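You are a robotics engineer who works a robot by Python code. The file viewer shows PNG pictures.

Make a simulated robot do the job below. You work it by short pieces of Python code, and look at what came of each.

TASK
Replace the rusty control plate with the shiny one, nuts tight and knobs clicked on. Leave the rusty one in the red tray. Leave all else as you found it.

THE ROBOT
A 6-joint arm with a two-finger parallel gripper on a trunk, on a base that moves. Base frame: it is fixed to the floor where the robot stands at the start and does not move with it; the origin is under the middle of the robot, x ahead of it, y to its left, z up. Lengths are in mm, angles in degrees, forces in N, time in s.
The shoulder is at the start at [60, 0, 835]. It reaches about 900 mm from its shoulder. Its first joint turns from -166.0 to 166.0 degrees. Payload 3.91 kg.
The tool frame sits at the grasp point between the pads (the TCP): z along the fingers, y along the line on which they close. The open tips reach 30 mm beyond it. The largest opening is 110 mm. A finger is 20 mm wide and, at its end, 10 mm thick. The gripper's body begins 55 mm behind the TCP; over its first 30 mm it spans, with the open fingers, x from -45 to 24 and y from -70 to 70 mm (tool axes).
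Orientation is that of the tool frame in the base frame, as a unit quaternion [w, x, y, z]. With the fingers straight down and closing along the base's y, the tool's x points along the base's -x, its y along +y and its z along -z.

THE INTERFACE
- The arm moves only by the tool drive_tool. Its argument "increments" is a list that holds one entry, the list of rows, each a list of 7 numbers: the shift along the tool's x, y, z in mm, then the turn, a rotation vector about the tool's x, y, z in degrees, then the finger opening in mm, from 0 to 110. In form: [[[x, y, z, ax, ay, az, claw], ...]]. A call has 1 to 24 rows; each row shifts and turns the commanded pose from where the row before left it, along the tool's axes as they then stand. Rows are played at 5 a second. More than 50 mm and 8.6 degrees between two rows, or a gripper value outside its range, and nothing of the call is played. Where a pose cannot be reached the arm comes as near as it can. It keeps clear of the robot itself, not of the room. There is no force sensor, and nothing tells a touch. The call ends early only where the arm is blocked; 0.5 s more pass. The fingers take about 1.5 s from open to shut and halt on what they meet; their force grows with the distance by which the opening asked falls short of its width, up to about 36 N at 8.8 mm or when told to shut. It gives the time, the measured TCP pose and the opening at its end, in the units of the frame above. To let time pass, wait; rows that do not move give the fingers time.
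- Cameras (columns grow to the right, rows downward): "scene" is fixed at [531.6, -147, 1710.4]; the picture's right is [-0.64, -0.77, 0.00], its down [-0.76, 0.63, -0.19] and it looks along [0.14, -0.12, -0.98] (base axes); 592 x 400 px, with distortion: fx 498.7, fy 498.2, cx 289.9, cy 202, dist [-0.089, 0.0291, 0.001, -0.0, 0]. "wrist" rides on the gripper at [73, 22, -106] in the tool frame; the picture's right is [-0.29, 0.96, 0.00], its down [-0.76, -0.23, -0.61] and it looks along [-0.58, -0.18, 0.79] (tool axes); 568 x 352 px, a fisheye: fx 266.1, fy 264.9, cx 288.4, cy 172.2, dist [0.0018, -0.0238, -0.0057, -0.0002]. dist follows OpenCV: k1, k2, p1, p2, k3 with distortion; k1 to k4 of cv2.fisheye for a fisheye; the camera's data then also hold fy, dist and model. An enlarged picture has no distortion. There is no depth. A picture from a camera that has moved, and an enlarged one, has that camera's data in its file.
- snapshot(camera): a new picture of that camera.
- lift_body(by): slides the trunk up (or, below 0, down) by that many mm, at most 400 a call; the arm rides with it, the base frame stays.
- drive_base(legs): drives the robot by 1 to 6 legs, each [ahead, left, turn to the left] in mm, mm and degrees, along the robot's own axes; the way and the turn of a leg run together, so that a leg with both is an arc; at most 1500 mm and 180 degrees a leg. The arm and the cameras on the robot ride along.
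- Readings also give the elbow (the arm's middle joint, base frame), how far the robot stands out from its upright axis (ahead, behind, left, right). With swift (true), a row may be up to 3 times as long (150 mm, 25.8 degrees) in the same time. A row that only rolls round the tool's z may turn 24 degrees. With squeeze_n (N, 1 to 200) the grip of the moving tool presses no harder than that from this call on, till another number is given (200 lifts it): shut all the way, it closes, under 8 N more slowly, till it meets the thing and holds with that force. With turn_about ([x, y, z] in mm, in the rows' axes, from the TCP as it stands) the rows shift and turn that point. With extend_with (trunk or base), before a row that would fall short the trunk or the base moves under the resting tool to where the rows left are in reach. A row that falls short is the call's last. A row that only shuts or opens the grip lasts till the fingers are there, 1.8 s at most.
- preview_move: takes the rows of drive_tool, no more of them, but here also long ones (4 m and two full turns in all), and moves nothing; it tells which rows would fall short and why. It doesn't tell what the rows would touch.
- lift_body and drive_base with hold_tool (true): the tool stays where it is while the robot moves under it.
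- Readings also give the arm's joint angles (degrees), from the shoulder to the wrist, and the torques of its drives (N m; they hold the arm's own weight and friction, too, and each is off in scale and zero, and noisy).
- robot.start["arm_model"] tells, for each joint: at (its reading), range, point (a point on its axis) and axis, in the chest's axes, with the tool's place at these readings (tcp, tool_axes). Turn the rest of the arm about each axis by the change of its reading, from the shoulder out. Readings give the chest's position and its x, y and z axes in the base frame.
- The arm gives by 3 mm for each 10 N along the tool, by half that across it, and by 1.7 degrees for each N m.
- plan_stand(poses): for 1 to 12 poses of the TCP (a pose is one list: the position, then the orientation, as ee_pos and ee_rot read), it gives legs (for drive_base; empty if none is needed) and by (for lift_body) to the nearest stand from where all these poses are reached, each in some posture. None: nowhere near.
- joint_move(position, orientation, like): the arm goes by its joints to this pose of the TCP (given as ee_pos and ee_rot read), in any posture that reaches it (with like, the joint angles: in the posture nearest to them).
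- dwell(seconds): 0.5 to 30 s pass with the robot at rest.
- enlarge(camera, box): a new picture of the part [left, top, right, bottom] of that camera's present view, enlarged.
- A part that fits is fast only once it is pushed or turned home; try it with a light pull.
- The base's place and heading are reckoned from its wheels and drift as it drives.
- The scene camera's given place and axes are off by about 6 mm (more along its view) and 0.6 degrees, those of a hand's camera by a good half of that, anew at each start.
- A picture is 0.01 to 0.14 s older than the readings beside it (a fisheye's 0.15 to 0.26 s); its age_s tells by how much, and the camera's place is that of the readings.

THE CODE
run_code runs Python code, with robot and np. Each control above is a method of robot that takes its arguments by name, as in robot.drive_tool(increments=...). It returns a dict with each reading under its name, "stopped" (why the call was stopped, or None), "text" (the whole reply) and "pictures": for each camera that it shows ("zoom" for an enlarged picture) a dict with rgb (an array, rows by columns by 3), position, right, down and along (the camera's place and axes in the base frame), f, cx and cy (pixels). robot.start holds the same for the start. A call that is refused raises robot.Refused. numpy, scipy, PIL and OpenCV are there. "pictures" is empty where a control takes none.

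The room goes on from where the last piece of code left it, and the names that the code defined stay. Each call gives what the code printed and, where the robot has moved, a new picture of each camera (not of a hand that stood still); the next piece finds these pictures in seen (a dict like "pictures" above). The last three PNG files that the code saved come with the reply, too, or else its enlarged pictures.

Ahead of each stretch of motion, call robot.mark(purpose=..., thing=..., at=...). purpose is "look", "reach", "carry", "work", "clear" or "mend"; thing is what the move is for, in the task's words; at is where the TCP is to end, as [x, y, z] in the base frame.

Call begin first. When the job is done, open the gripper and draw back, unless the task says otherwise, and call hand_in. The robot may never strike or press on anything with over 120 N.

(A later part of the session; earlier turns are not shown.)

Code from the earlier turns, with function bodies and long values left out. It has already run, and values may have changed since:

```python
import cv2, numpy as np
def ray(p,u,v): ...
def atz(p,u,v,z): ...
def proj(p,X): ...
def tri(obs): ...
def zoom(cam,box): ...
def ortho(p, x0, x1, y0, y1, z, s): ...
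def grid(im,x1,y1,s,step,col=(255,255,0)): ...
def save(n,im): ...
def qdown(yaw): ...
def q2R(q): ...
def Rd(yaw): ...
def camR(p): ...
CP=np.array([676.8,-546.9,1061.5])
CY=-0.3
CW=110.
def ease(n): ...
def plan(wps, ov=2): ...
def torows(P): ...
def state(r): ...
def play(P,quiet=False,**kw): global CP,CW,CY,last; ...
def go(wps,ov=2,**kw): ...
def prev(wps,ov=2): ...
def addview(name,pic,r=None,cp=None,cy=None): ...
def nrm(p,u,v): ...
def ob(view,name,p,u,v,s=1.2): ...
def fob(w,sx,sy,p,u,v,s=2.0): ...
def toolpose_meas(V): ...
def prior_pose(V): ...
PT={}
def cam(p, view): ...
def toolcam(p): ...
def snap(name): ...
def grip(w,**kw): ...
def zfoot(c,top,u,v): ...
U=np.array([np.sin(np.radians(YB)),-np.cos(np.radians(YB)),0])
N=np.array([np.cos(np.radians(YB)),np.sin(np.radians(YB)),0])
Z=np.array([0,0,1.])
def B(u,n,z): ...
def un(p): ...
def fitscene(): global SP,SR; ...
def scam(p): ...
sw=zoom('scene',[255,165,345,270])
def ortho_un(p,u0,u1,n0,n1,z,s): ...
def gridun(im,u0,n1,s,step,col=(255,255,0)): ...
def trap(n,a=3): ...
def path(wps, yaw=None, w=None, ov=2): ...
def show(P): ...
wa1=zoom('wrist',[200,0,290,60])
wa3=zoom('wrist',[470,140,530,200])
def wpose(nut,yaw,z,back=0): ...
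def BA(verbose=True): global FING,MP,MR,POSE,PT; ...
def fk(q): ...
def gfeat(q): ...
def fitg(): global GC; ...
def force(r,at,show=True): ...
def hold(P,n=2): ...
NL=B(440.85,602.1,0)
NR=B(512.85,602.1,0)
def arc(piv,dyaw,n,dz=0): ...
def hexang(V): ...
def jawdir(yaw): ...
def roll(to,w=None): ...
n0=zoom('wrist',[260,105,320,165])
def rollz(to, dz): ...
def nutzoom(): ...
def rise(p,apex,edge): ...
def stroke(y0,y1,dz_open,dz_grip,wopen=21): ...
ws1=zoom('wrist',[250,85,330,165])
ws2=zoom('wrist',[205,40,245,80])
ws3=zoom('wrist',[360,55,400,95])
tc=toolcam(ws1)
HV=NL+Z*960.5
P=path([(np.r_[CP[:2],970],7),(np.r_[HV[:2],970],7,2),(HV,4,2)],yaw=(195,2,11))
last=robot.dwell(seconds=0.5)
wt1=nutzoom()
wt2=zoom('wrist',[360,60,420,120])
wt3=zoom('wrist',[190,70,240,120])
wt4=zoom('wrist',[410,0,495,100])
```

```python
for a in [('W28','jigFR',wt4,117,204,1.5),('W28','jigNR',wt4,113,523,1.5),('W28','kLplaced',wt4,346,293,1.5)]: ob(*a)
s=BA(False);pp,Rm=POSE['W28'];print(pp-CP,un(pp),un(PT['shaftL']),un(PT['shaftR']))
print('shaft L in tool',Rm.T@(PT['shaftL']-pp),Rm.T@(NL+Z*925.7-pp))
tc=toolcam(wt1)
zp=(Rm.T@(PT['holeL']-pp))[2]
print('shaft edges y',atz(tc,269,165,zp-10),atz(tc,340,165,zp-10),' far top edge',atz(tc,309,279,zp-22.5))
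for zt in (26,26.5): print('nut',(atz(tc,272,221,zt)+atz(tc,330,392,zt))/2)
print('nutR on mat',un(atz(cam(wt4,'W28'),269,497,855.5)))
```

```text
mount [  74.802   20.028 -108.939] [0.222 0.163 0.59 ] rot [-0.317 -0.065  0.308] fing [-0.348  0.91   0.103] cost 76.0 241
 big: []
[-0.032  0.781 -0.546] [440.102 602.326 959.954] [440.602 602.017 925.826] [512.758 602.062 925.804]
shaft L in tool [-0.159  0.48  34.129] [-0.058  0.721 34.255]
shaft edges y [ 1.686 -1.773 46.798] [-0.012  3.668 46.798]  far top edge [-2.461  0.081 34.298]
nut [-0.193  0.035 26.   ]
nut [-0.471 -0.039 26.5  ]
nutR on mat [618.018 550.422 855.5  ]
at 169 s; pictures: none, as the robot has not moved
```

```python
t1=CP+Rd(CY).apply([0.2,0.55,0])
play(path([(np.r_[t1[:2],958],2),(np.r_[t1[:2],948],3,1)]),quiet=True);w=force(last,CP-Z*28)
assert w[2]<6
play(path([(np.r_[t1[:2],938],4)]));last=robot.dwell(seconds=0.5);state(last);force(last,CP-Z*28)
wu1=nutzoom()
```

```text
on hand: F(u,n,z) [-0.1 -0.5  0.6] Mz 0.01 dtau [ 0.09 -0.16  0.18 -0.03 -0.13  0.01]
t 171.1 cmd [ 713.66 -219.67  938.  ] 195.0 | err [-0.1  0.3  0.4] [-0.26  0.2  -0.18] w 12.3 stop None
   q [-29.7, 16.0, 0.0, 77.3, 0.0, 87.0, -165.5] tau [1.61, -10.39, 0.38, -7.73, -0.62, 0.02, 0.0]
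t 171.6 cmd [ 713.66 -219.67  938.  ] 195.0 | err [-0.1  0.3  0.4] [-0.26  0.2  -0.18] w 12.3 stop None
   q [-29.7, 16.0, 0.0, 77.3, 0.1, 87.0, -165.5] tau [1.24, -10.45, 0.34, -7.8, -0.7, 0.03, 0.03]
   on hand: F(u,n,z) [-2.4 -1.   1.6] Mz -0.01 dtau [ 0.96  0.79  0.36 -0.6  -0.12 -0.01]
at 172 s; pictures: scene, wrist, 310_zoom.png
```

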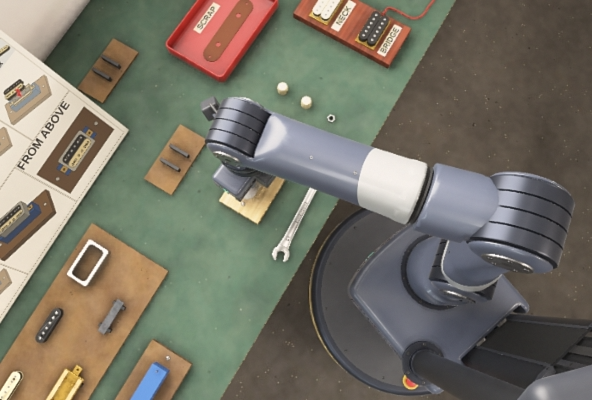

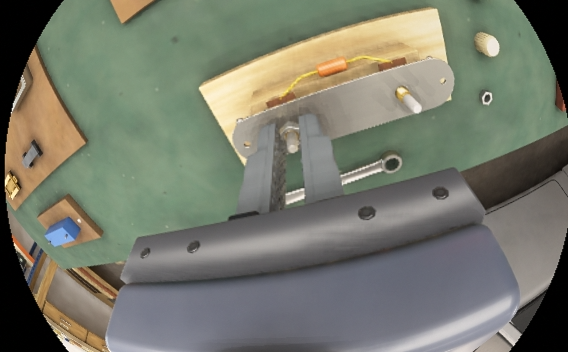

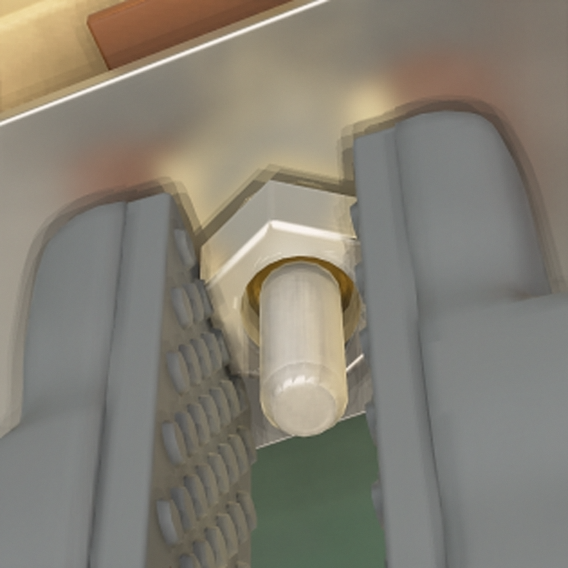

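```python
def rolld(to,dp):
    sg=np.sign(to-CY);a=np.r_[CP+dp,CY+sg*8,CW];d=to-a[3];n=2
    def prof(n): v=np.ones(n);v[0]=0.75;v[-1]=0.45;return np.cumsum(v)/v.sum()
    while np.abs(np.diff(np.r_[0,prof(n)])).max()*abs(d)>23.6: n+=1
    return np.array([a]+[np.r_[a[:3],a[3]+d*f,CW] for f in prof(n)])
robot.mark(purpose='work',thing='screw the left nut on',at=(CP-[0,0,3]).tolist())
play(rolld(-135,-0.35*U-0.15*N-1.6*Z));last=robot.dwell(seconds=0.5);force(last,CP-Z*28)
wu2=nutzoom();save('a',np.hstack([wu1['rgb'],wu2['rgb']]))
```

```text
t 175.2 cmd [ 713.4  -219.39  936.4 ] -135.0 | err [-0.7  0.1  1.5] [ 0.19 -0.17 -0.18] w 12.3 stop None
   q [-29.7, 15.7, 0.0, 77.8, 0.0, 86.2, 164.6] tau [0.49, -9.9, 0.31, -6.84, -0.35, 0.03, 0.08]
   on hand: F(u,n,z) [-0.8 -0.2  3.8] Mz 0.03 dtau [ 0.27  1.51  1.26 -0.2  -0.    0.03]
at 176 s; pictures: scene, wrist, a.png
```

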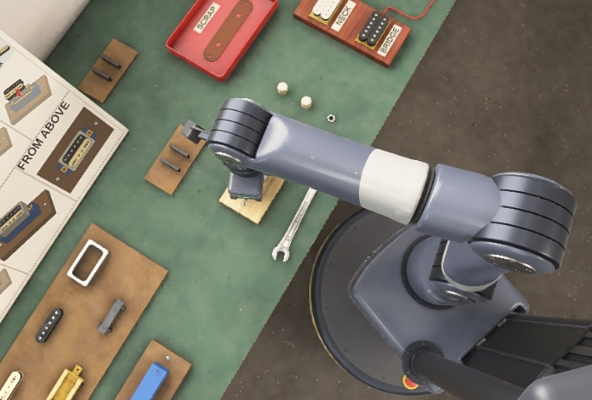

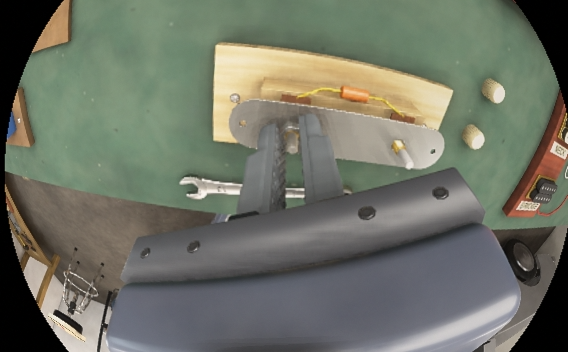

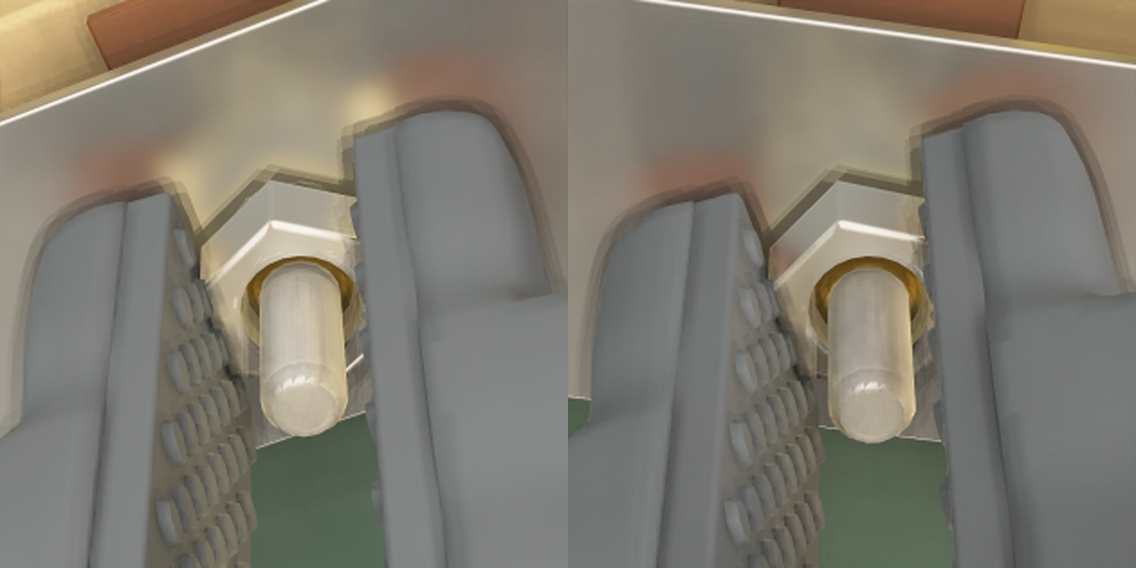

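```python
def stroke(y0,y1,dz_open,dz_grip,wopen=21):
    grip(wopen,quiet=True)
    play(rollz(y0,dz_open),quiet=True)
    grip(0,quiet=True);print('grip w',last['width'],end='');force(last,CP-Z*28)
    assert 11<last['width']<13.3
    play(rollz(y1,dz_grip));w=force(last,CP-Z*28)
    return w
w=stroke(165,-135,0.3,-0.7)
assert abs(w[3])<0.15
w=stroke(165,-135,0,-0.7)
last=robot.dwell(seconds=0.5);force(last,CP-Z*28)
wu3=nutzoom();save('a',np.hstack([wu2['rgb'],wu3['rgb'],n0['rgb']]))
```

```text
grip w 12.1   on hand: F(u,n,z) [0.1 0.3 2.5] Mz 0.02 dtau [-0.74  1.21  0.85 -0.04  0.07  0.03]
t 183.6 cmd [ 713.4  -219.39  936.  ] -135.0 | err [-0.8  1.3  0.6] [-0.04  0.11  0.03] w 12.1 stop None
   q [-29.7, 15.9, 0.0, 77.8, 0.1, 86.4, 164.3] tau [0.29, -10.95, 0.3, -7.16, 0.0, 0.27, 0.0]
   on hand: F(u,n,z) [0.2 0.7 2.1] Mz -0.03 dtau [ 0.01  0.25  0.99  0.1   0.12 -0.04]
grip w 12.1   on hand: F(u,n,z) [-2.2 -0.8  1.4] Mz -0.03 dtau [ 1.33  1.38  0.22 -0.51 -0.05 -0.04]
t 191.8 cmd [ 713.4  -219.39  935.3 ] -135.0 | err [-1.4 -0.4  0.8] [-0.21 -0.09 -0.08] w 12.1 stop None
   q [-29.8, 15.8, 0.0, 78.0, -0.1, 86.2, 164.6] tau [-0.13, -10.39, 0.38, -7.98, 0.23, -0.38, 0.04]
   on hand: F(u,n,z) [ 1.7 -1.9  2.2] Mz 0.01 dtau [-0.41  0.78  0.17  0.33 -0.52  0.  ]
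   on hand: F(u,n,z) [ 1.5 -2.1 -0.7] Mz 0.03 dtau [-0.71  0.29 -0.97  0.23 -0.54  0.03]
at 192 s; pictures: scene, wrist, a.png
```

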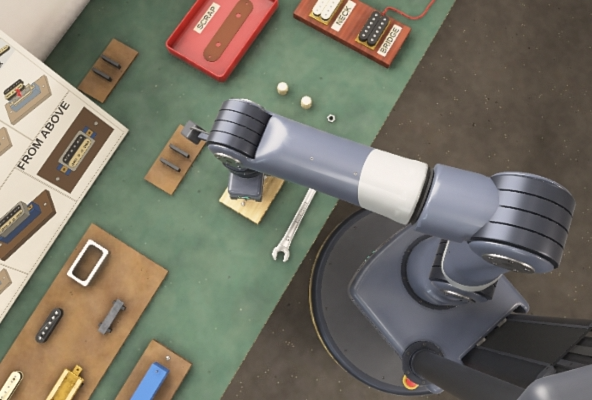

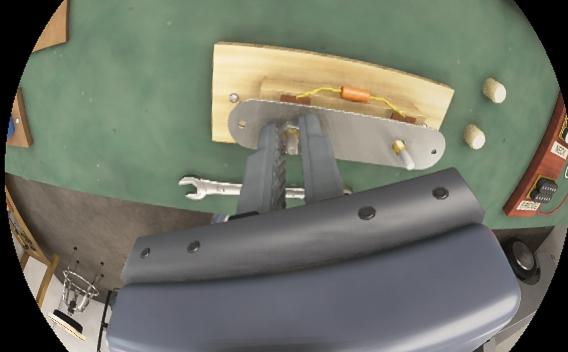

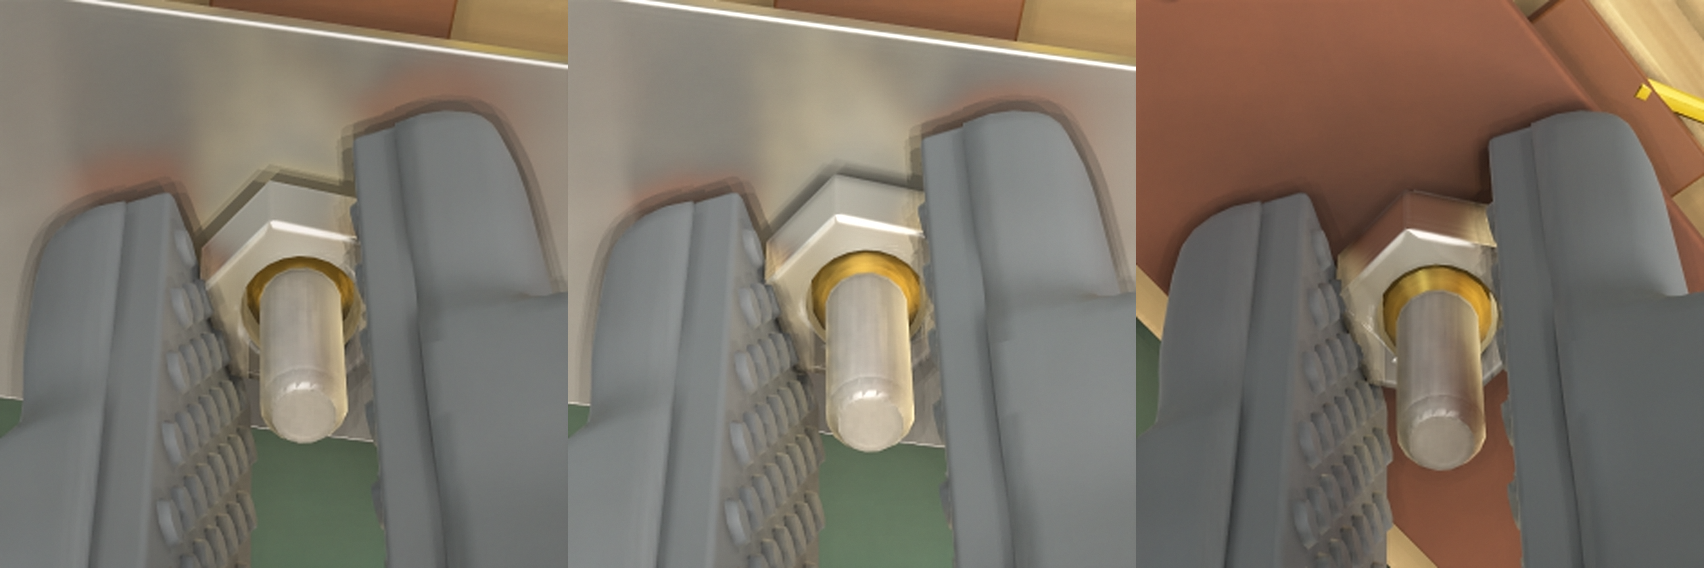

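```python
grip(21,quiet=True)
play(rollz(165,-0.5),quiet=True)
grip(0,quiet=True);print(last['width']);force(last,CP-Z*28)
play(roll(65),quiet=True);w=force(last,CP-Z*28)
def tau7(): return last['joint torques'][6]-0.04
print(CY,tau7(),last['width'],last['joint angles'][6])
while abs(tau7())<0.2 and last['width']<12.7 and CY>-120:
    play([np.r_[CP,CY-12,CW]],quiet=True);print(CY,round(tau7(),2),last['width'],last['joint angles'][6])
last=robot.dwell(seconds=0.5);state(last);force(last,CP-Z*28)
wu4=nutzoom();save('a',np.hstack([wu4['rgb'],n0['rgb']]))
```

```text
12.1
   on hand: F(u,n,z) [-2.3  0.8  0.7] Mz -0.01 dtau [ 0.92 -0.07  0.62 -0.48  0.27 -0.01]
   on hand: F(u,n,z) [ 1.4 -2.1 -2.3] Mz 0.04 dtau [-0.87 -0.04 -1.58  0.19 -0.51  0.04]
65.0 0.04 12.1 -35.1
53.0 -0.05 12.1 -23.4
41.0 0.06 12.1 -11.3
29.0 0.05 12.1 0.6
17.0 0.03 12.1 12.2
5.0 0.11 12.1 24.1
-7.0 0.16 12.1 36.2
-19.0 0.3 12.0 48.1
t 203.6 cmd [ 713.4  -219.39  934.8 ] -19.0 | err [-1.8 -0.1  0.2] [-0.23  0.04  0.13] w 12.0 stop None
   q [-29.7, 15.9, 0.0, 78.0, -0.1, 86.2, 48.2] tau [1.37, -12.57, 0.4, -10.29, -0.77, -0.1, 0.28]
   on hand: F(u,n,z) [-2.6 -1.6 -5.1] Mz 0.23 dtau [ 1.09 -1.37 -2.14 -0.67 -0.25  0.24]
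at 204 s; pictures: scene, wrist, a.png
```

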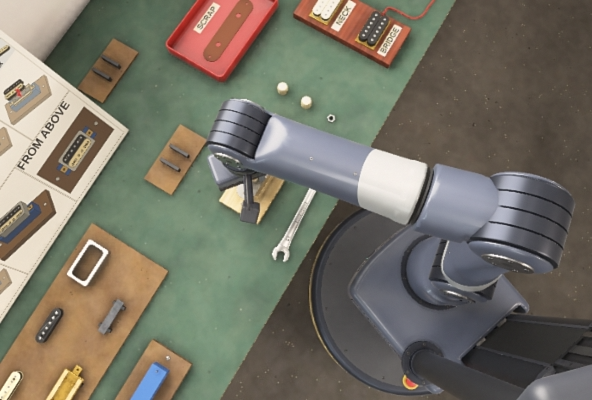

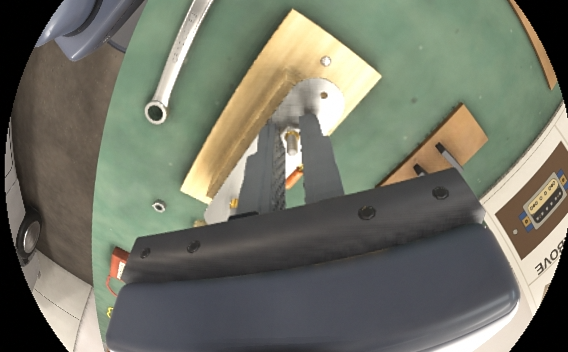

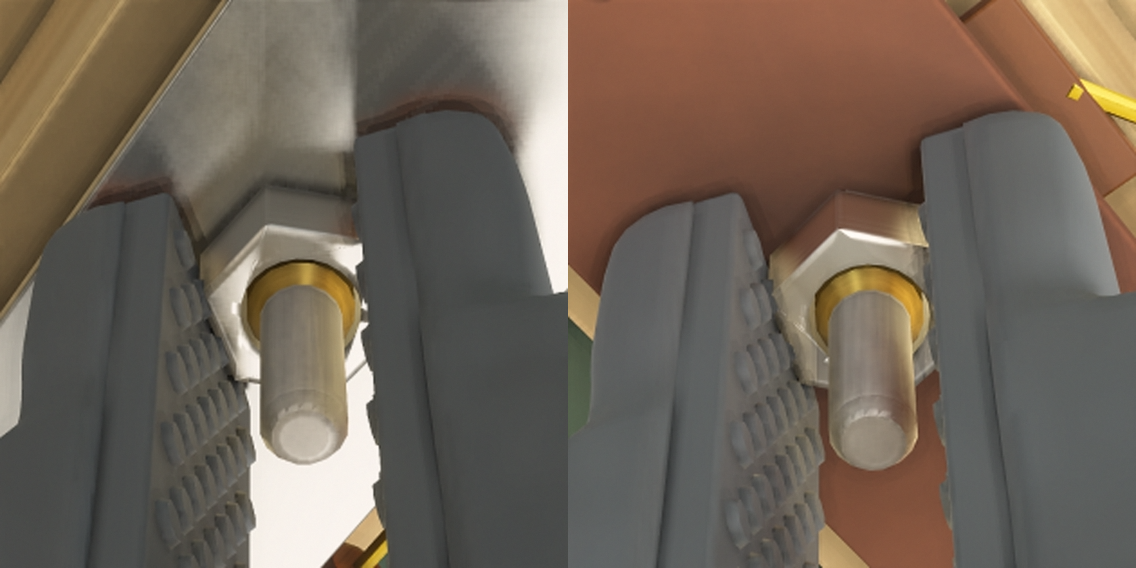

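```python
robot.mark(purpose='work',thing='tighten the left nut',at=CP.tolist())
ims=[wu4['rgb'][150:480,150:450]]
for k in range(4):
    play([np.r_[CP,CY-10,CW]],quiet=True);print(CY,round(tau7(),2),last['width'],last['joint angles'][6])
    ims.append(nutzoom()['rgb'][150:480,150:450])
    if tau7()>0.5 or last['width']>12.6: break
last=robot.dwell(seconds=0.5);state(last);force(last,CP-Z*28)
wu5=nutzoom();ims.append(wu5['rgb'][150:480,150:450]);save('a',np.hstack(ims))
```

```text
-29.0 0.33 12.7 58.0
t 204.7 cmd [ 713.4  -219.39  934.8 ] -29.0 | err [-1.7 -0.1  0.4] [-0.22  0.06  0.4 ] w 12.7 stop None
   q [-29.8, 16.0, 0.0, 77.9, -0.1, 86.3, 58.2] tau [0.37, -12.52, 0.39, -9.74, -0.04, 0.42, 0.24]
   on hand: F(u,n,z) [ 0.   1.1 -5.1] Mz 0.2 dtau [ 0.09 -1.29 -1.59  0.06  0.27  0.2 ]
at 205 s; pictures: scene, wrist, a.png
```

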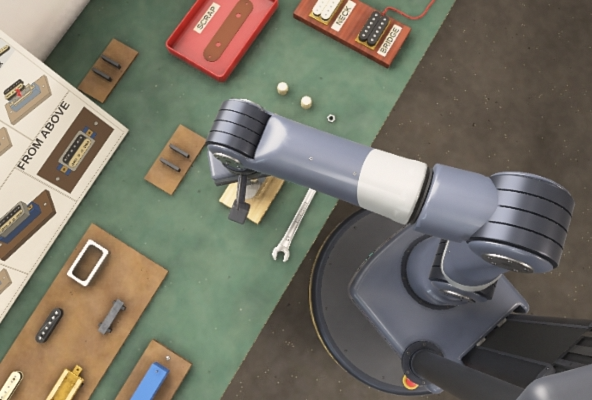

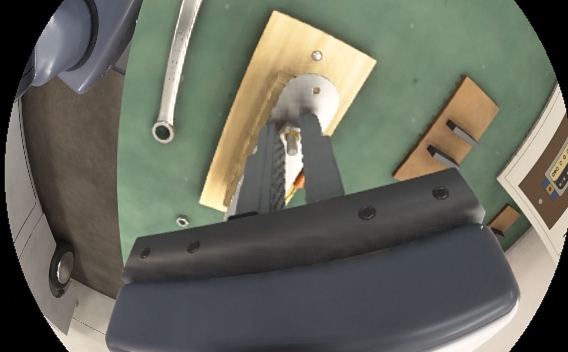

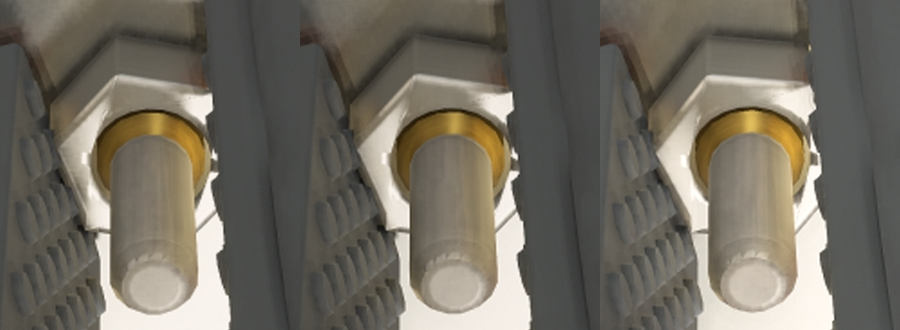

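```python
robot.mark(purpose='clear',thing='left nut',at=(CP+[0,0,35]).tolist())
grip(24,quiet=True)
tg=B(618.0,550.3,881.0)
P=path([(np.r_[CP[:2],970],5),(np.r_[tg[:2],966],10,1),(tg,8,3)],yaw=(90,2,16));show(P)
robot.mark(purpose='reach',thing='right nut',at=tg.tolist())
play(P);last=robot.dwell(seconds=0.5);state(last);force(last,CP-Z*30)
W29=snap('W29');wv1=zoom('wrist',[250,85,330,165])
```

```text
[[441.1 602.1 938.3 -29.   24. ]
 [441.1 602.1 947.1 -29.   24. ]
 [441.1 602.1 957.7 -26.2  24. ]
 [441.1 602.1 966.5 -20.5  24. ]
 [445.7 600.8 969.9 -12.   24. ]
 [458.7 596.9 969.6  -3.5  24. ]
 [478.4 591.2 969.2   5.   24. ]
 [502.8 584.  968.6  13.5  24. ]
 [529.5 576.2 968.   22.   24. ]
 [556.3 568.4 967.4  30.5  24. ]
 [580.7 561.2 966.8  39.   24. ]
 [600.4 555.5 963.   47.5  24. ]
 [613.4 551.7 953.2  56.   24. ]
 [618.  550.3 939.4  64.5  24. ]
 [618.  550.3 923.5  73.   24. ]
 [618.  550.3 907.6  81.5  24. ]
 [618.  550.3 893.9  87.2  24. ]
 [618.  550.3 884.4  90.   24. ]
 [618.  550.3 881.   90.   24. ]]
t 209.4 cmd [ 722.44 -403.53  881.  ] 90.0 | err [-1.6 -0.9  1.9] [0.08 0.08 0.  ] w 23.7 stop None
   q [-2.6, 11.3, 0.0, 92.6, -0.1, 76.3, -87.7] tau [-0.06, -9.23, 0.38, -7.73, -0.22, 0.05, 0.08]
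t 209.9 cmd [ 722.44 -403.53  881.  ] 90.0 | err [-1.5 -0.9  2.2] [0.08 0.08 0.  ] w 23.7 stop None
   q [-2.6, 11.3, 0.0, 92.5, -0.1, 76.3, -87.7] tau [0.23, -9.4, 0.47, -7.93, -0.14, 0.15, 0.08]
   on hand: F(u,n,z) [-0.2  0.1 -0.5] Mz 0.04 dtau [-0.05 -0.14 -0.16 -0.04  0.    0.04]
at 210 s; pictures: scene, wrist, 350_zoom.png
```

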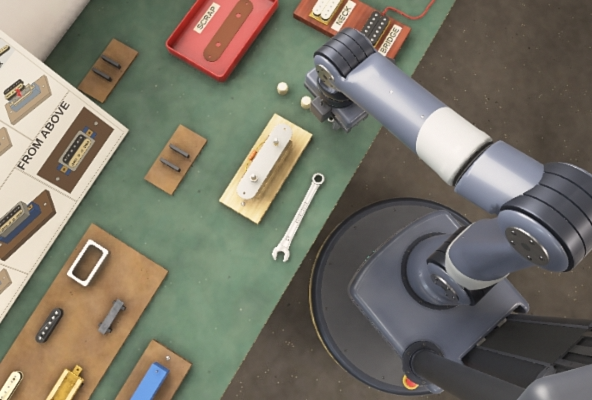

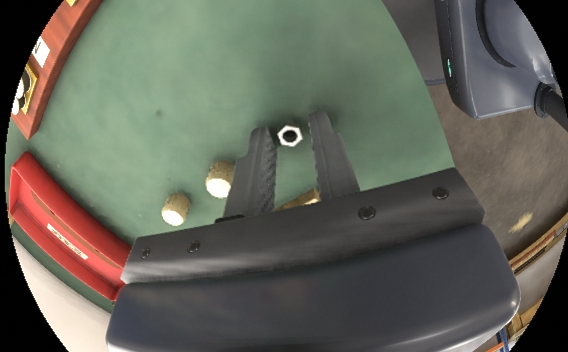

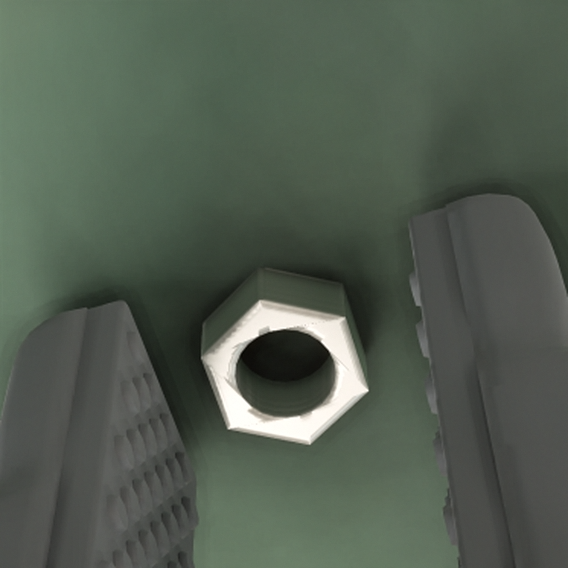

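```python
tc=toolcam(wv1)
V=np.array([atz(tc,u,v,26.8) for u,v in [(260,299),(345,317),(369,390),(309,445),(227,428),(201,356)]]);c,a=hexang(V);print(c,a,np.linalg.norm(V[:3]-V[3:],axis=1))
play(path([(CP+Rd(CY).apply([c[0],c[1],0.4]),1)],w=(18,0,1)),quiet=True)
grip(0);force(last,CP-Z*28)
HV=NR+Z*960.5
P=path([(np.r_[CP[:2],970],7),(np.r_[HV[:2],970],8,2),(HV,4,2)],yaw=(185,1,14));show(P)
robot.mark(purpose='carry',thing='right nut onto its shaft',at=(NR+Z*939).tolist())
play(P);last=robot.dwell(seconds=0.5);state(last);force(last,CP-Z*30)
W30=snap('W30');ww1=nutzoom();ww2=zoom('wrist',[180,135,230,185]);ww3=zoom('wrist',[315,5,385,110])
save('a',np.hstack([ww1['rgb'],ww2['rgb'],ww3['rgb']]))
```

```text
[ 0.361 -1.034 26.8  ] 0.34646430293465097 [15.048 14.919 14.947]
t 211.8 cmd [ 723.47 -403.89  880.6 ] 90.0 | err [ 0.3 -0.   0.2] [-0.08  0.08  0.  ] w 11.9 stop None
   q [-2.6, 11.7, 0.0, 92.4, -0.2, 76.1, -87.6] tau [0.26, -9.03, 0.44, -7.77, -0.15, 0.12, 0.04]
   on hand: F(u,n,z) [-0.2 -0.1  0.3] Mz 0.0 dtau [-0.02  0.34 -0.02 -0.05 -0.03  0.  ]
[[618.7 551.2 885.3  90.    0. ]
 [618.7 551.2 897.9  92.6   0. ]
 [618.7 551.2 915.6  97.9   0. ]
 [618.7 551.2 935.  105.8   0. ]
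 [618.7 551.2 952.7 113.8   0. ]
 [614.4 553.2 965.3 121.7   0. ]
 [602.7 558.9 970.  129.6   0. ]
 [585.6 567.1 970.  137.5   0. ]
 [565.8 576.6 970.  145.4   0. ]
 [545.9 586.2 970.  153.3   0. ]
 [528.9 594.4 970.  161.2   0. ]
 [517.1 600.  968.6 169.2   0. ]
 [512.9 602.1 965.2 177.1   0. ]
 [512.9 602.1 961.9 182.4   0. ]
 [512.9 602.1 960.5 185.    0. ]]
t 215.2 cmd [ 736.92 -287.21  960.5 ] 185.0 | err [1.1 0.9 0.9] [-0.12  0.11  0.16] w 11.9 stop None
   q [-19.5, 14.6, 0.0, 75.0, -0.1, 90.5, -166.0] tau [0.17, -10.39, 0.33, -8.5, -0.16, 0.18, 0.07]
t 215.7 cmd [ 736.92 -287.21  960.5 ] 185.0 | err [0.8 0.8 0.5] [-0.12  0.22  0.16] w 11.9 stop None
   q [-19.4, 14.5, 0.0, 75.2, -0.1, 90.4, -165.9] tau [0.32, -11.07, 0.38, -8.28, -0.15, 0.1, 0.09]
   on hand: F(u,n,z) [-0.2 -0.2 -0.1] Mz 0.05 dtau [ 0.04 -0.22 -0.05 -0.05 -0.05  0.05]
at 216 s; pictures: scene, wrist, a.png
```

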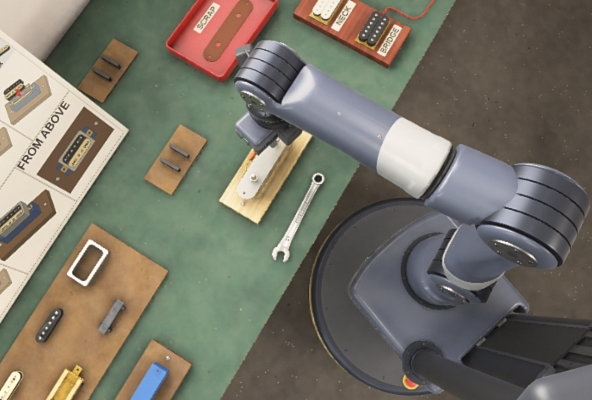

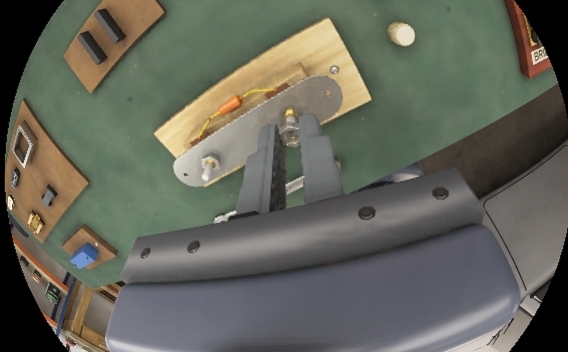

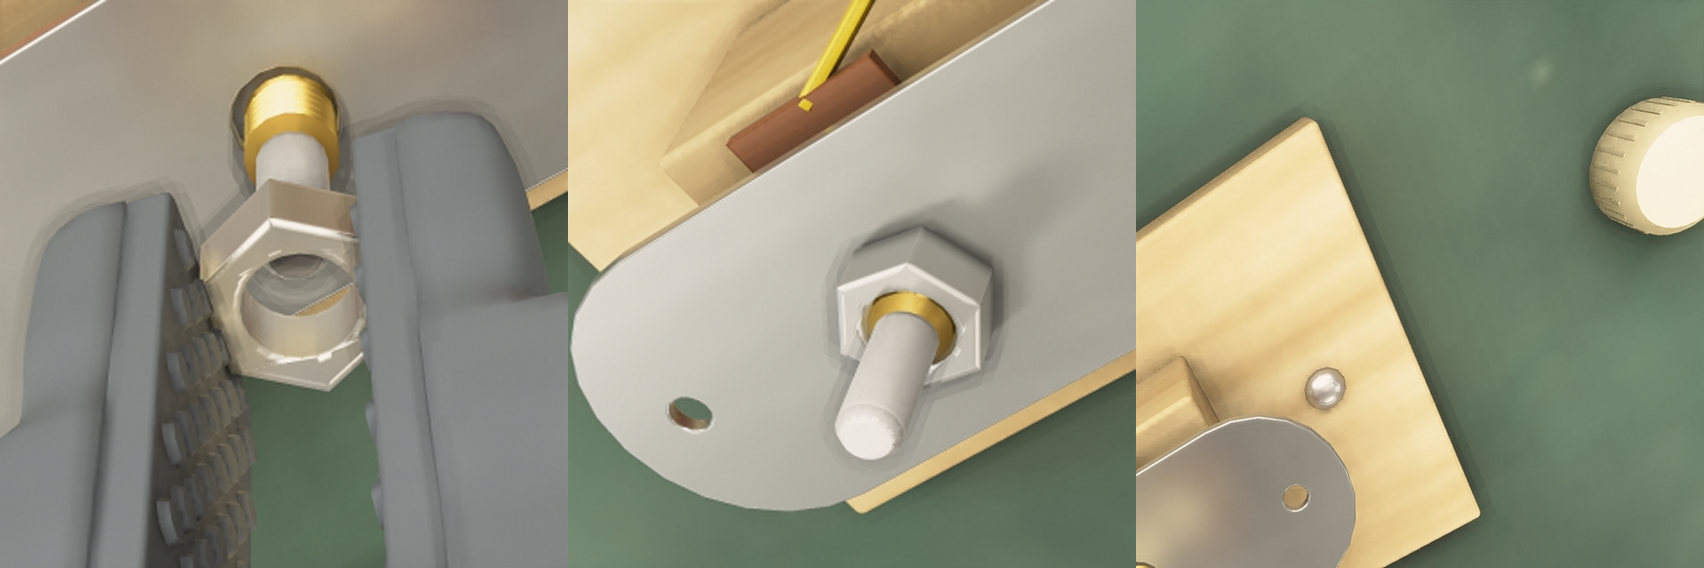

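```python
for a in [('W30','shaftL',ww2,866-568,435,3),('W30','jigNL',ww2,861-568,515,3),('W30','jigFR',ww3,1316-1136,121,2),('W30','jigNR',ww3,1481-1136,516,2)]: ob(*a)
s=BA(False);pp,Rm=POSE['W30'];print(pp-CP,un(pp),un(PT['shaftL']),un(PT['shaftR']))
print('shaft R in tool',Rm.T@(PT['shaftR']-pp))
tc=toolcam(ww1);zp=(Rm.T@(PT['holeL']-pp))[2]
print('far top edge',atz(tc,298,278,zp-22.5))
print('nut',(atz(tc,271,218,26.3)+atz(tc,329,390,26.3))/2)
c=cam(ww2,'W30');V=np.array([atz(c,u-568,v,909.3) for u,v in [(837,288),(907,263),(980,304),(981,370),(840,353)]])
cc=(V[0]+V[3])/2;print(un(cc),np.degrees(np.arctan2(V[:,1]-cc[1],V[:,0]-cc[0]))%60,np.linalg.norm(V[0]-V[3]))
```

```text
mount [  74.799   20.05  -108.964] [0.22  0.161 0.586] rot [-0.313 -0.061  0.313] fing [-0.349  0.913  0.104] cost 78.0 249
 big: []
[0.621 0.187 0.591] [512.877 602.748 961.091] [440.652 602.072 925.795] [512.733 602.047 925.791]
shaft R in tool [-0.654 -0.037 35.301]
far top edge [-2.666 -0.839 35.297]
nut [-0.144 -0.016 26.3  ]
[440.456 601.882 909.3  ] [38.755 39.618 40.325 38.755 38.627] 15.039366013805122
at 216 s; pictures: none, as the robot has not moved
```

```python
t1=CP+Rd(CY).apply([-0.4,-0.6,0])
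play(path([(np.r_[t1[:2],958],2),(np.r_[t1[:2],948],3,1)]),quiet=True);w=force(last,CP-Z*28)
assert w[2]<6
play(path([(np.r_[t1[:2],937.5],4)]));w=force(last,CP-Z*28)
assert w[2]<12
robot.mark(purpose='work',thing='screw the right nut on',at=(CP-[0,0,3]).tolist())
play(rolld(-145,np.r_[w[:2]/8,-1.2]));last=robot.dwell(seconds=0.5);force(last,CP-Z*28)
wx2=nutzoom();save('a',np.hstack([wu2['rgb'],wx2['rgb']]))
```

```text
on hand: F(u,n,z) [-0.  -0.3  0.3] Mz -0.03 dtau [ 0.33  0.36 -0.01  0.02 -0.06 -0.04]
t 217.9 cmd [ 736.47 -286.65  937.5 ] 185.0 | err [ 0.3 -0.4  0.3] [-0.24  0.22  0.16] w 11.9 stop None
   q [-19.6, 14.9, 0.0, 78.6, -0.1, 86.6, -165.8] tau [0.69, -10.45, 0.35, -6.96, -0.12, 0.25, -0.02]
   on hand: F(u,n,z) [-0.2  0.5  2.8] Mz -0.05 dtau [ 0.41  0.44  1.2  -0.02  0.1  -0.06]
t 221.5 cmd [ 736.52 -286.6   936.3 ] -145.0 | err [ 0.6 -1.1  1.1] [ 0.11  0.03 -0.34] w 11.9 stop None
   q [-19.4, 14.9, 0.0, 78.8, 0.1, 86.3, 164.4] tau [-0.29, -10.42, 0.48, -8.05, 0.19, -0.6, 0.05]
   on hand: F(u,n,z) [ 1.3 -2.2  1.3] Mz -0.06 dtau [-0.71  0.6  -0.21  0.29 -0.52 -0.06]
at 222 s; pictures: scene, wrist, a.png
```

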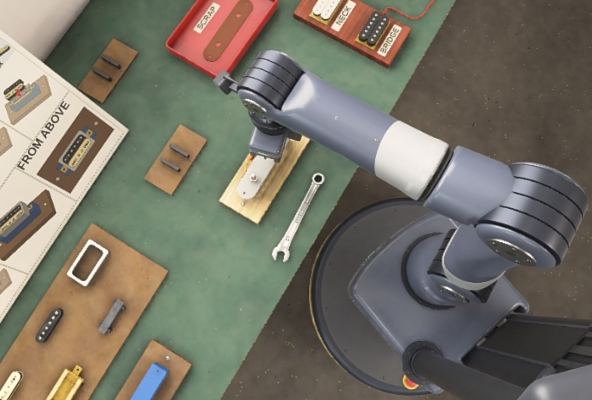

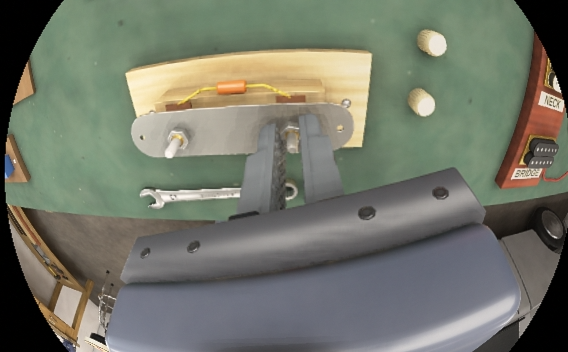

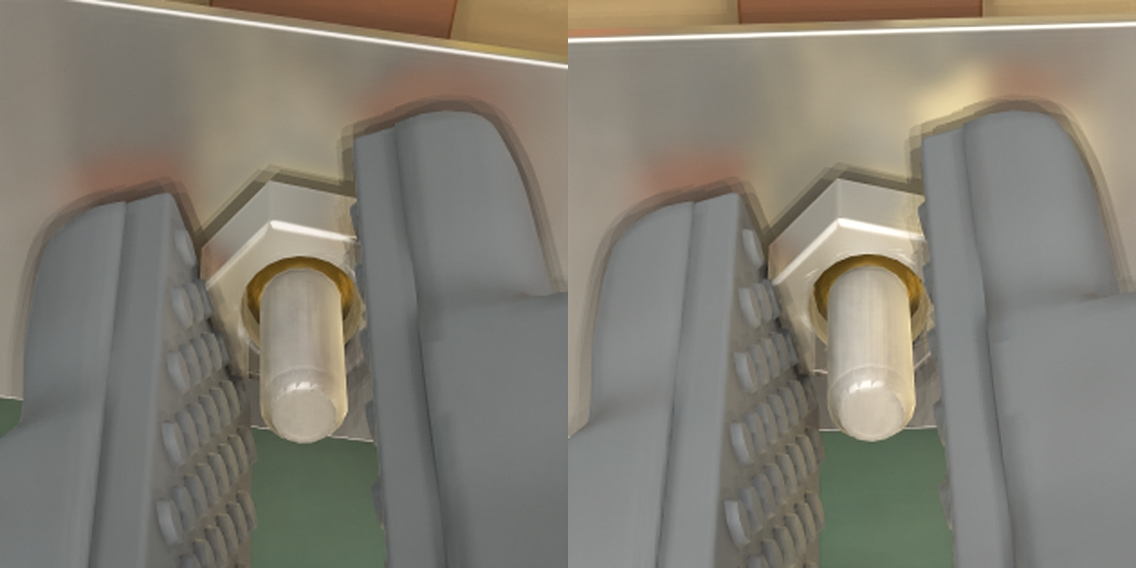

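```python
w=stroke(155,-145,0.0,-0.7)
assert abs(w[3])<0.15
w=stroke(155,-145,0,-0.7)
assert abs(w[3])<0.15
grip(21,quiet=True)
play(rollz(95,-0.3),quiet=True)
grip(0,quiet=True);print(last['width'])
play(rollz(-65,-0.3),quiet=True);print(CY,tau7(),last['width'])
while abs(tau7())<0.2 and last['width']<12.6 and CY>-138:
    play([np.r_[CP,CY-12,CW]],quiet=True);print(CY,round(tau7(),2),last['width'],last['joint angles'][6])
last=robot.dwell(seconds=0.5);state(last);force(last,CP-Z*28)
W31=snap('W31');wx4=nutzoom();save('a',np.hstack([wx4['rgb'],wu4['rgb']]))
```

```text
grip w 11.9   on hand: F(u,n,z) [-0.5 -0.2 -0.2] Mz 0.07 dtau [-0.29  0.16 -0.18 -0.16 -0.04  0.08]
t 229.8 cmd [ 736.52 -286.6   935.6 ] -145.0 | err [ 0.2 -1.   0.9] [-0.18  0.18 -0.09] w 11.8 stop None
   q [-19.5, 15.0, 0.0, 78.8, -0.1, 86.4, 164.4] tau [-0.45, -10.97, 0.42, -9.17, 0.05, -0.39, 0.03]
   on hand: F(u,n,z) [ 0.8 -2.3 -1. ] Mz -0.02 dtau [-0.73 -0.06 -1.02  0.15 -0.54 -0.01]
grip w 11.7   on hand: F(u,n,z) [ 1.5 -2.1 -0. ] Mz 0.01 dtau [-0.42  0.13 -0.6   0.35 -0.5   0.  ]
t 237.7 cmd [ 736.52 -286.6   934.9 ] -145.0 | err [-0.2 -1.   1.8] [-0.25  0.04 -0.45] w 11.7 stop None
   q [-19.5, 14.9, 0.0, 79.0, -0.1, 86.2, 164.5] tau [-0.79, -9.72, 0.41, -8.48, 0.15, -0.19, 0.06]
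   on hand: F(u,n,z) [ 1.3 -1.5  0.8] Mz 0.01 dtau [-1.07  1.16 -0.33  0.25 -0.34  0.02]
12.1
-65.0 0.15 12.1
-77.0 0.22 12.1 96.4
t 245.0 cmd [ 736.52 -286.6   934.3 ] -77.0 | err [ 0.6 -0.6  0.1] [-0.32 -0.04 -0.09] w 12.1 stop None
   q [-19.7, 14.9, 0.0, 79.2, -0.4, 85.9, 96.6] tau [-1.09, -11.3, 0.33, -8.51, 0.7, 0.0, 0.18]
   on hand: F(u,n,z) [ 3.4 -0.6 -0.7] Mz 0.14 dtau [-1.37 -0.43 -0.37  0.8  -0.14  0.14]
at 245 s; pictures: scene, wrist, a.png
```

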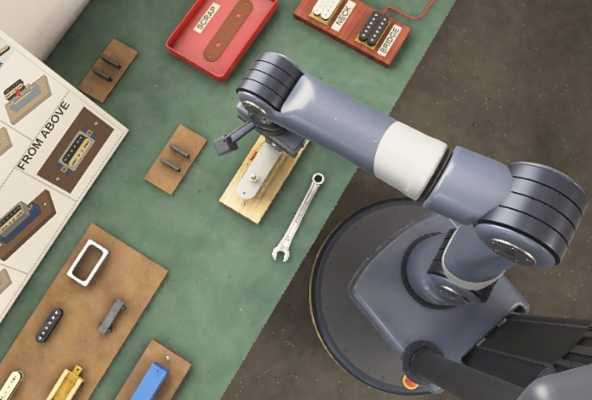

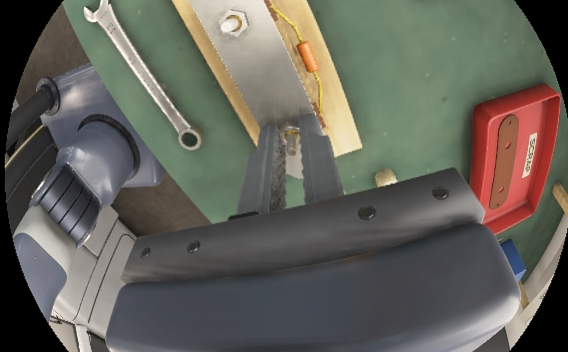

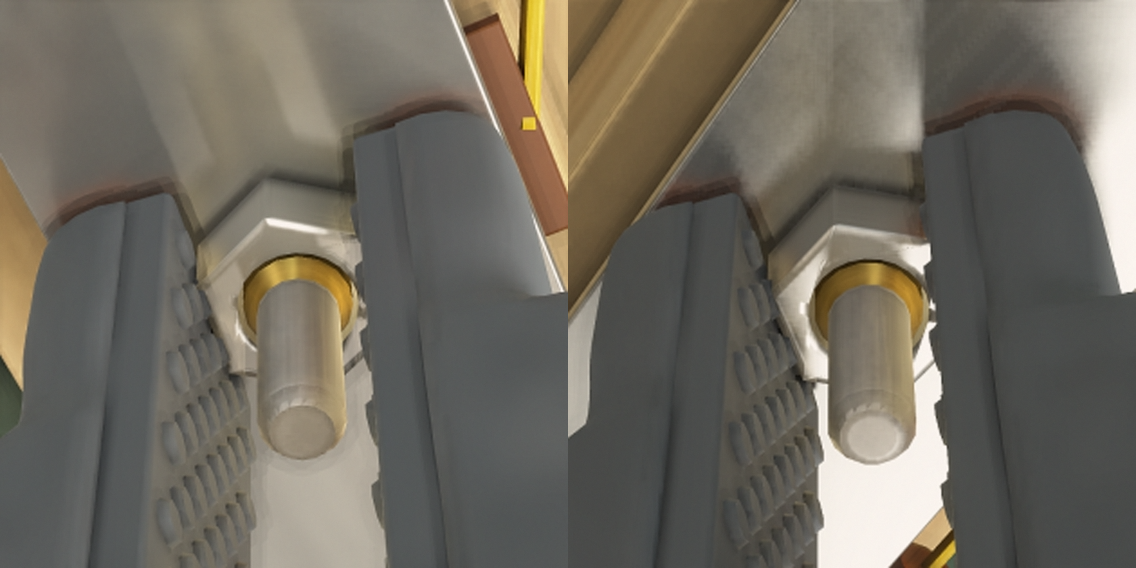

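```python
sw2=zoom('scene',[255,165,345,270])
save('a',np.vstack([gridun(ortho_un(scam(p),335,535,480,530,853,6),335,530,6,10,(255,0,0)) for p in (sw,sw2)]))
```

```text
at 245 s; pictures: a.png
```

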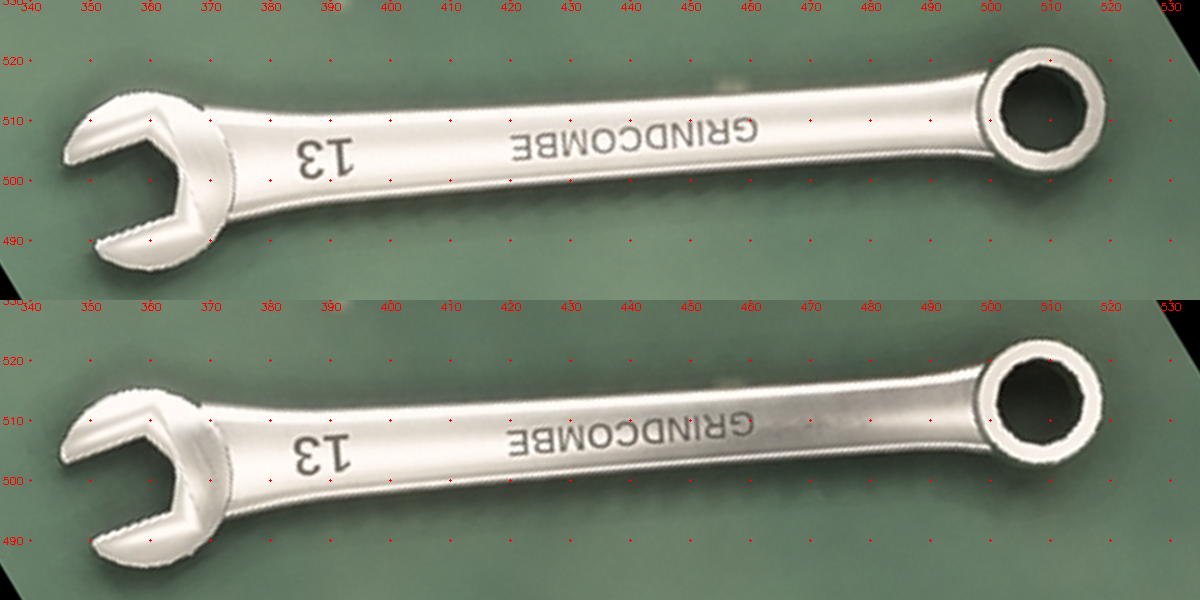

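```python
robot.mark(purpose='clear',thing='right nut',at=(CP+[0,0,35]).tolist())
grip(24,quiet=True)
WG=B(426.5,506.2,880.0)
P=path([(np.r_[CP[:2],968],5),(np.r_[WG[:2],962],8,1),(WG+[0,0,4],7,3),(WG,2,1)],yaw=(-66.7,4,6));show(P)
robot.mark(purpose='reach',thing='wrench',at=WG.tolist())
play(P);force(last,CP-Z*30)
grip(0);force(last,CP-Z*30)
WRENCH_HOME2=(CP.copy(),CY)
W32=snap('W32');wy1=zoom('wrist',[200,0,290,60]);wy2=zoom('wrist',[470,140,530,200])
save('a',np.vstack([np.hstack([wy1['rgb'],wy2['rgb']]),np.hstack([wa1['rgb'],wa3['rgb']])]))
```

```text
[[512.1 601.9 937.7 -77.   24. ]
 [512.1 601.9 946.1 -77.   24. ]
 [512.1 601.9 956.2 -77.   24. ]
 [512.1 601.9 964.6 -77.   24. ]
 [508.7 598.  967.8 -76.1  24. ]
 [499.2 587.4 967.1 -74.4  24. ]
 [485.4 572.  966.1 -71.8  24. ]
 [469.3 554.1 965.  -69.3  24. ]
 [453.3 536.1 963.9 -67.6  24. ]
 [439.5 520.7 958.8 -66.7  24. ]
 [430.  510.1 947.2 -66.7  24. ]
 [426.5 506.2 931.5 -66.7  24. ]
 [426.5 506.2 914.5 -66.7  24. ]
 [426.5 506.2 899.1 -66.7  24. ]
 [426.5 506.2 888.1 -66.7  24. ]
 [426.5 506.2 882.  -66.7  24. ]
 [426.5 506.2 880.  -66.7  24. ]]
t 249.3 cmd [ 618.02 -237.06  880.  ] -66.7 | err [ 1.3 -1.1  2. ] [ 0.19 -0.13 -0.04] w 24.1 stop None
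   q [-35.2, 4.1, 0.0, 100.5, 0.1, 75.2, 101.7] tau [0.69, -6.39, 0.49, -7.53, -0.16, -0.01, -0.01]
   on hand: F(u,n,z) [-0.1 -0.7  1.4] Mz -0.04 dtau [ 0.41  0.51  0.2  -0.06 -0.15 -0.05]
t 250.1 cmd [ 618.02 -237.06  880.  ] -66.7 | err [ 0.8 -1.3  1.6] [ 0.19 -0.13 -0.04] w 12.8 stop None
   q [-35.3, 4.1, 0.0, 100.6, 0.1, 75.2, 101.7] tau [0.31, -6.7, 0.32, -7.79, -0.08, 0.12, 0.04]
   on hand: F(u,n,z) [ 0.1 -0.1  0. ] Mz 0.0 dtau [ 0.03  0.19 -0.07  0.02 -0.02  0.  ]
at 250 s; pictures: scene, wrist, a.png
```

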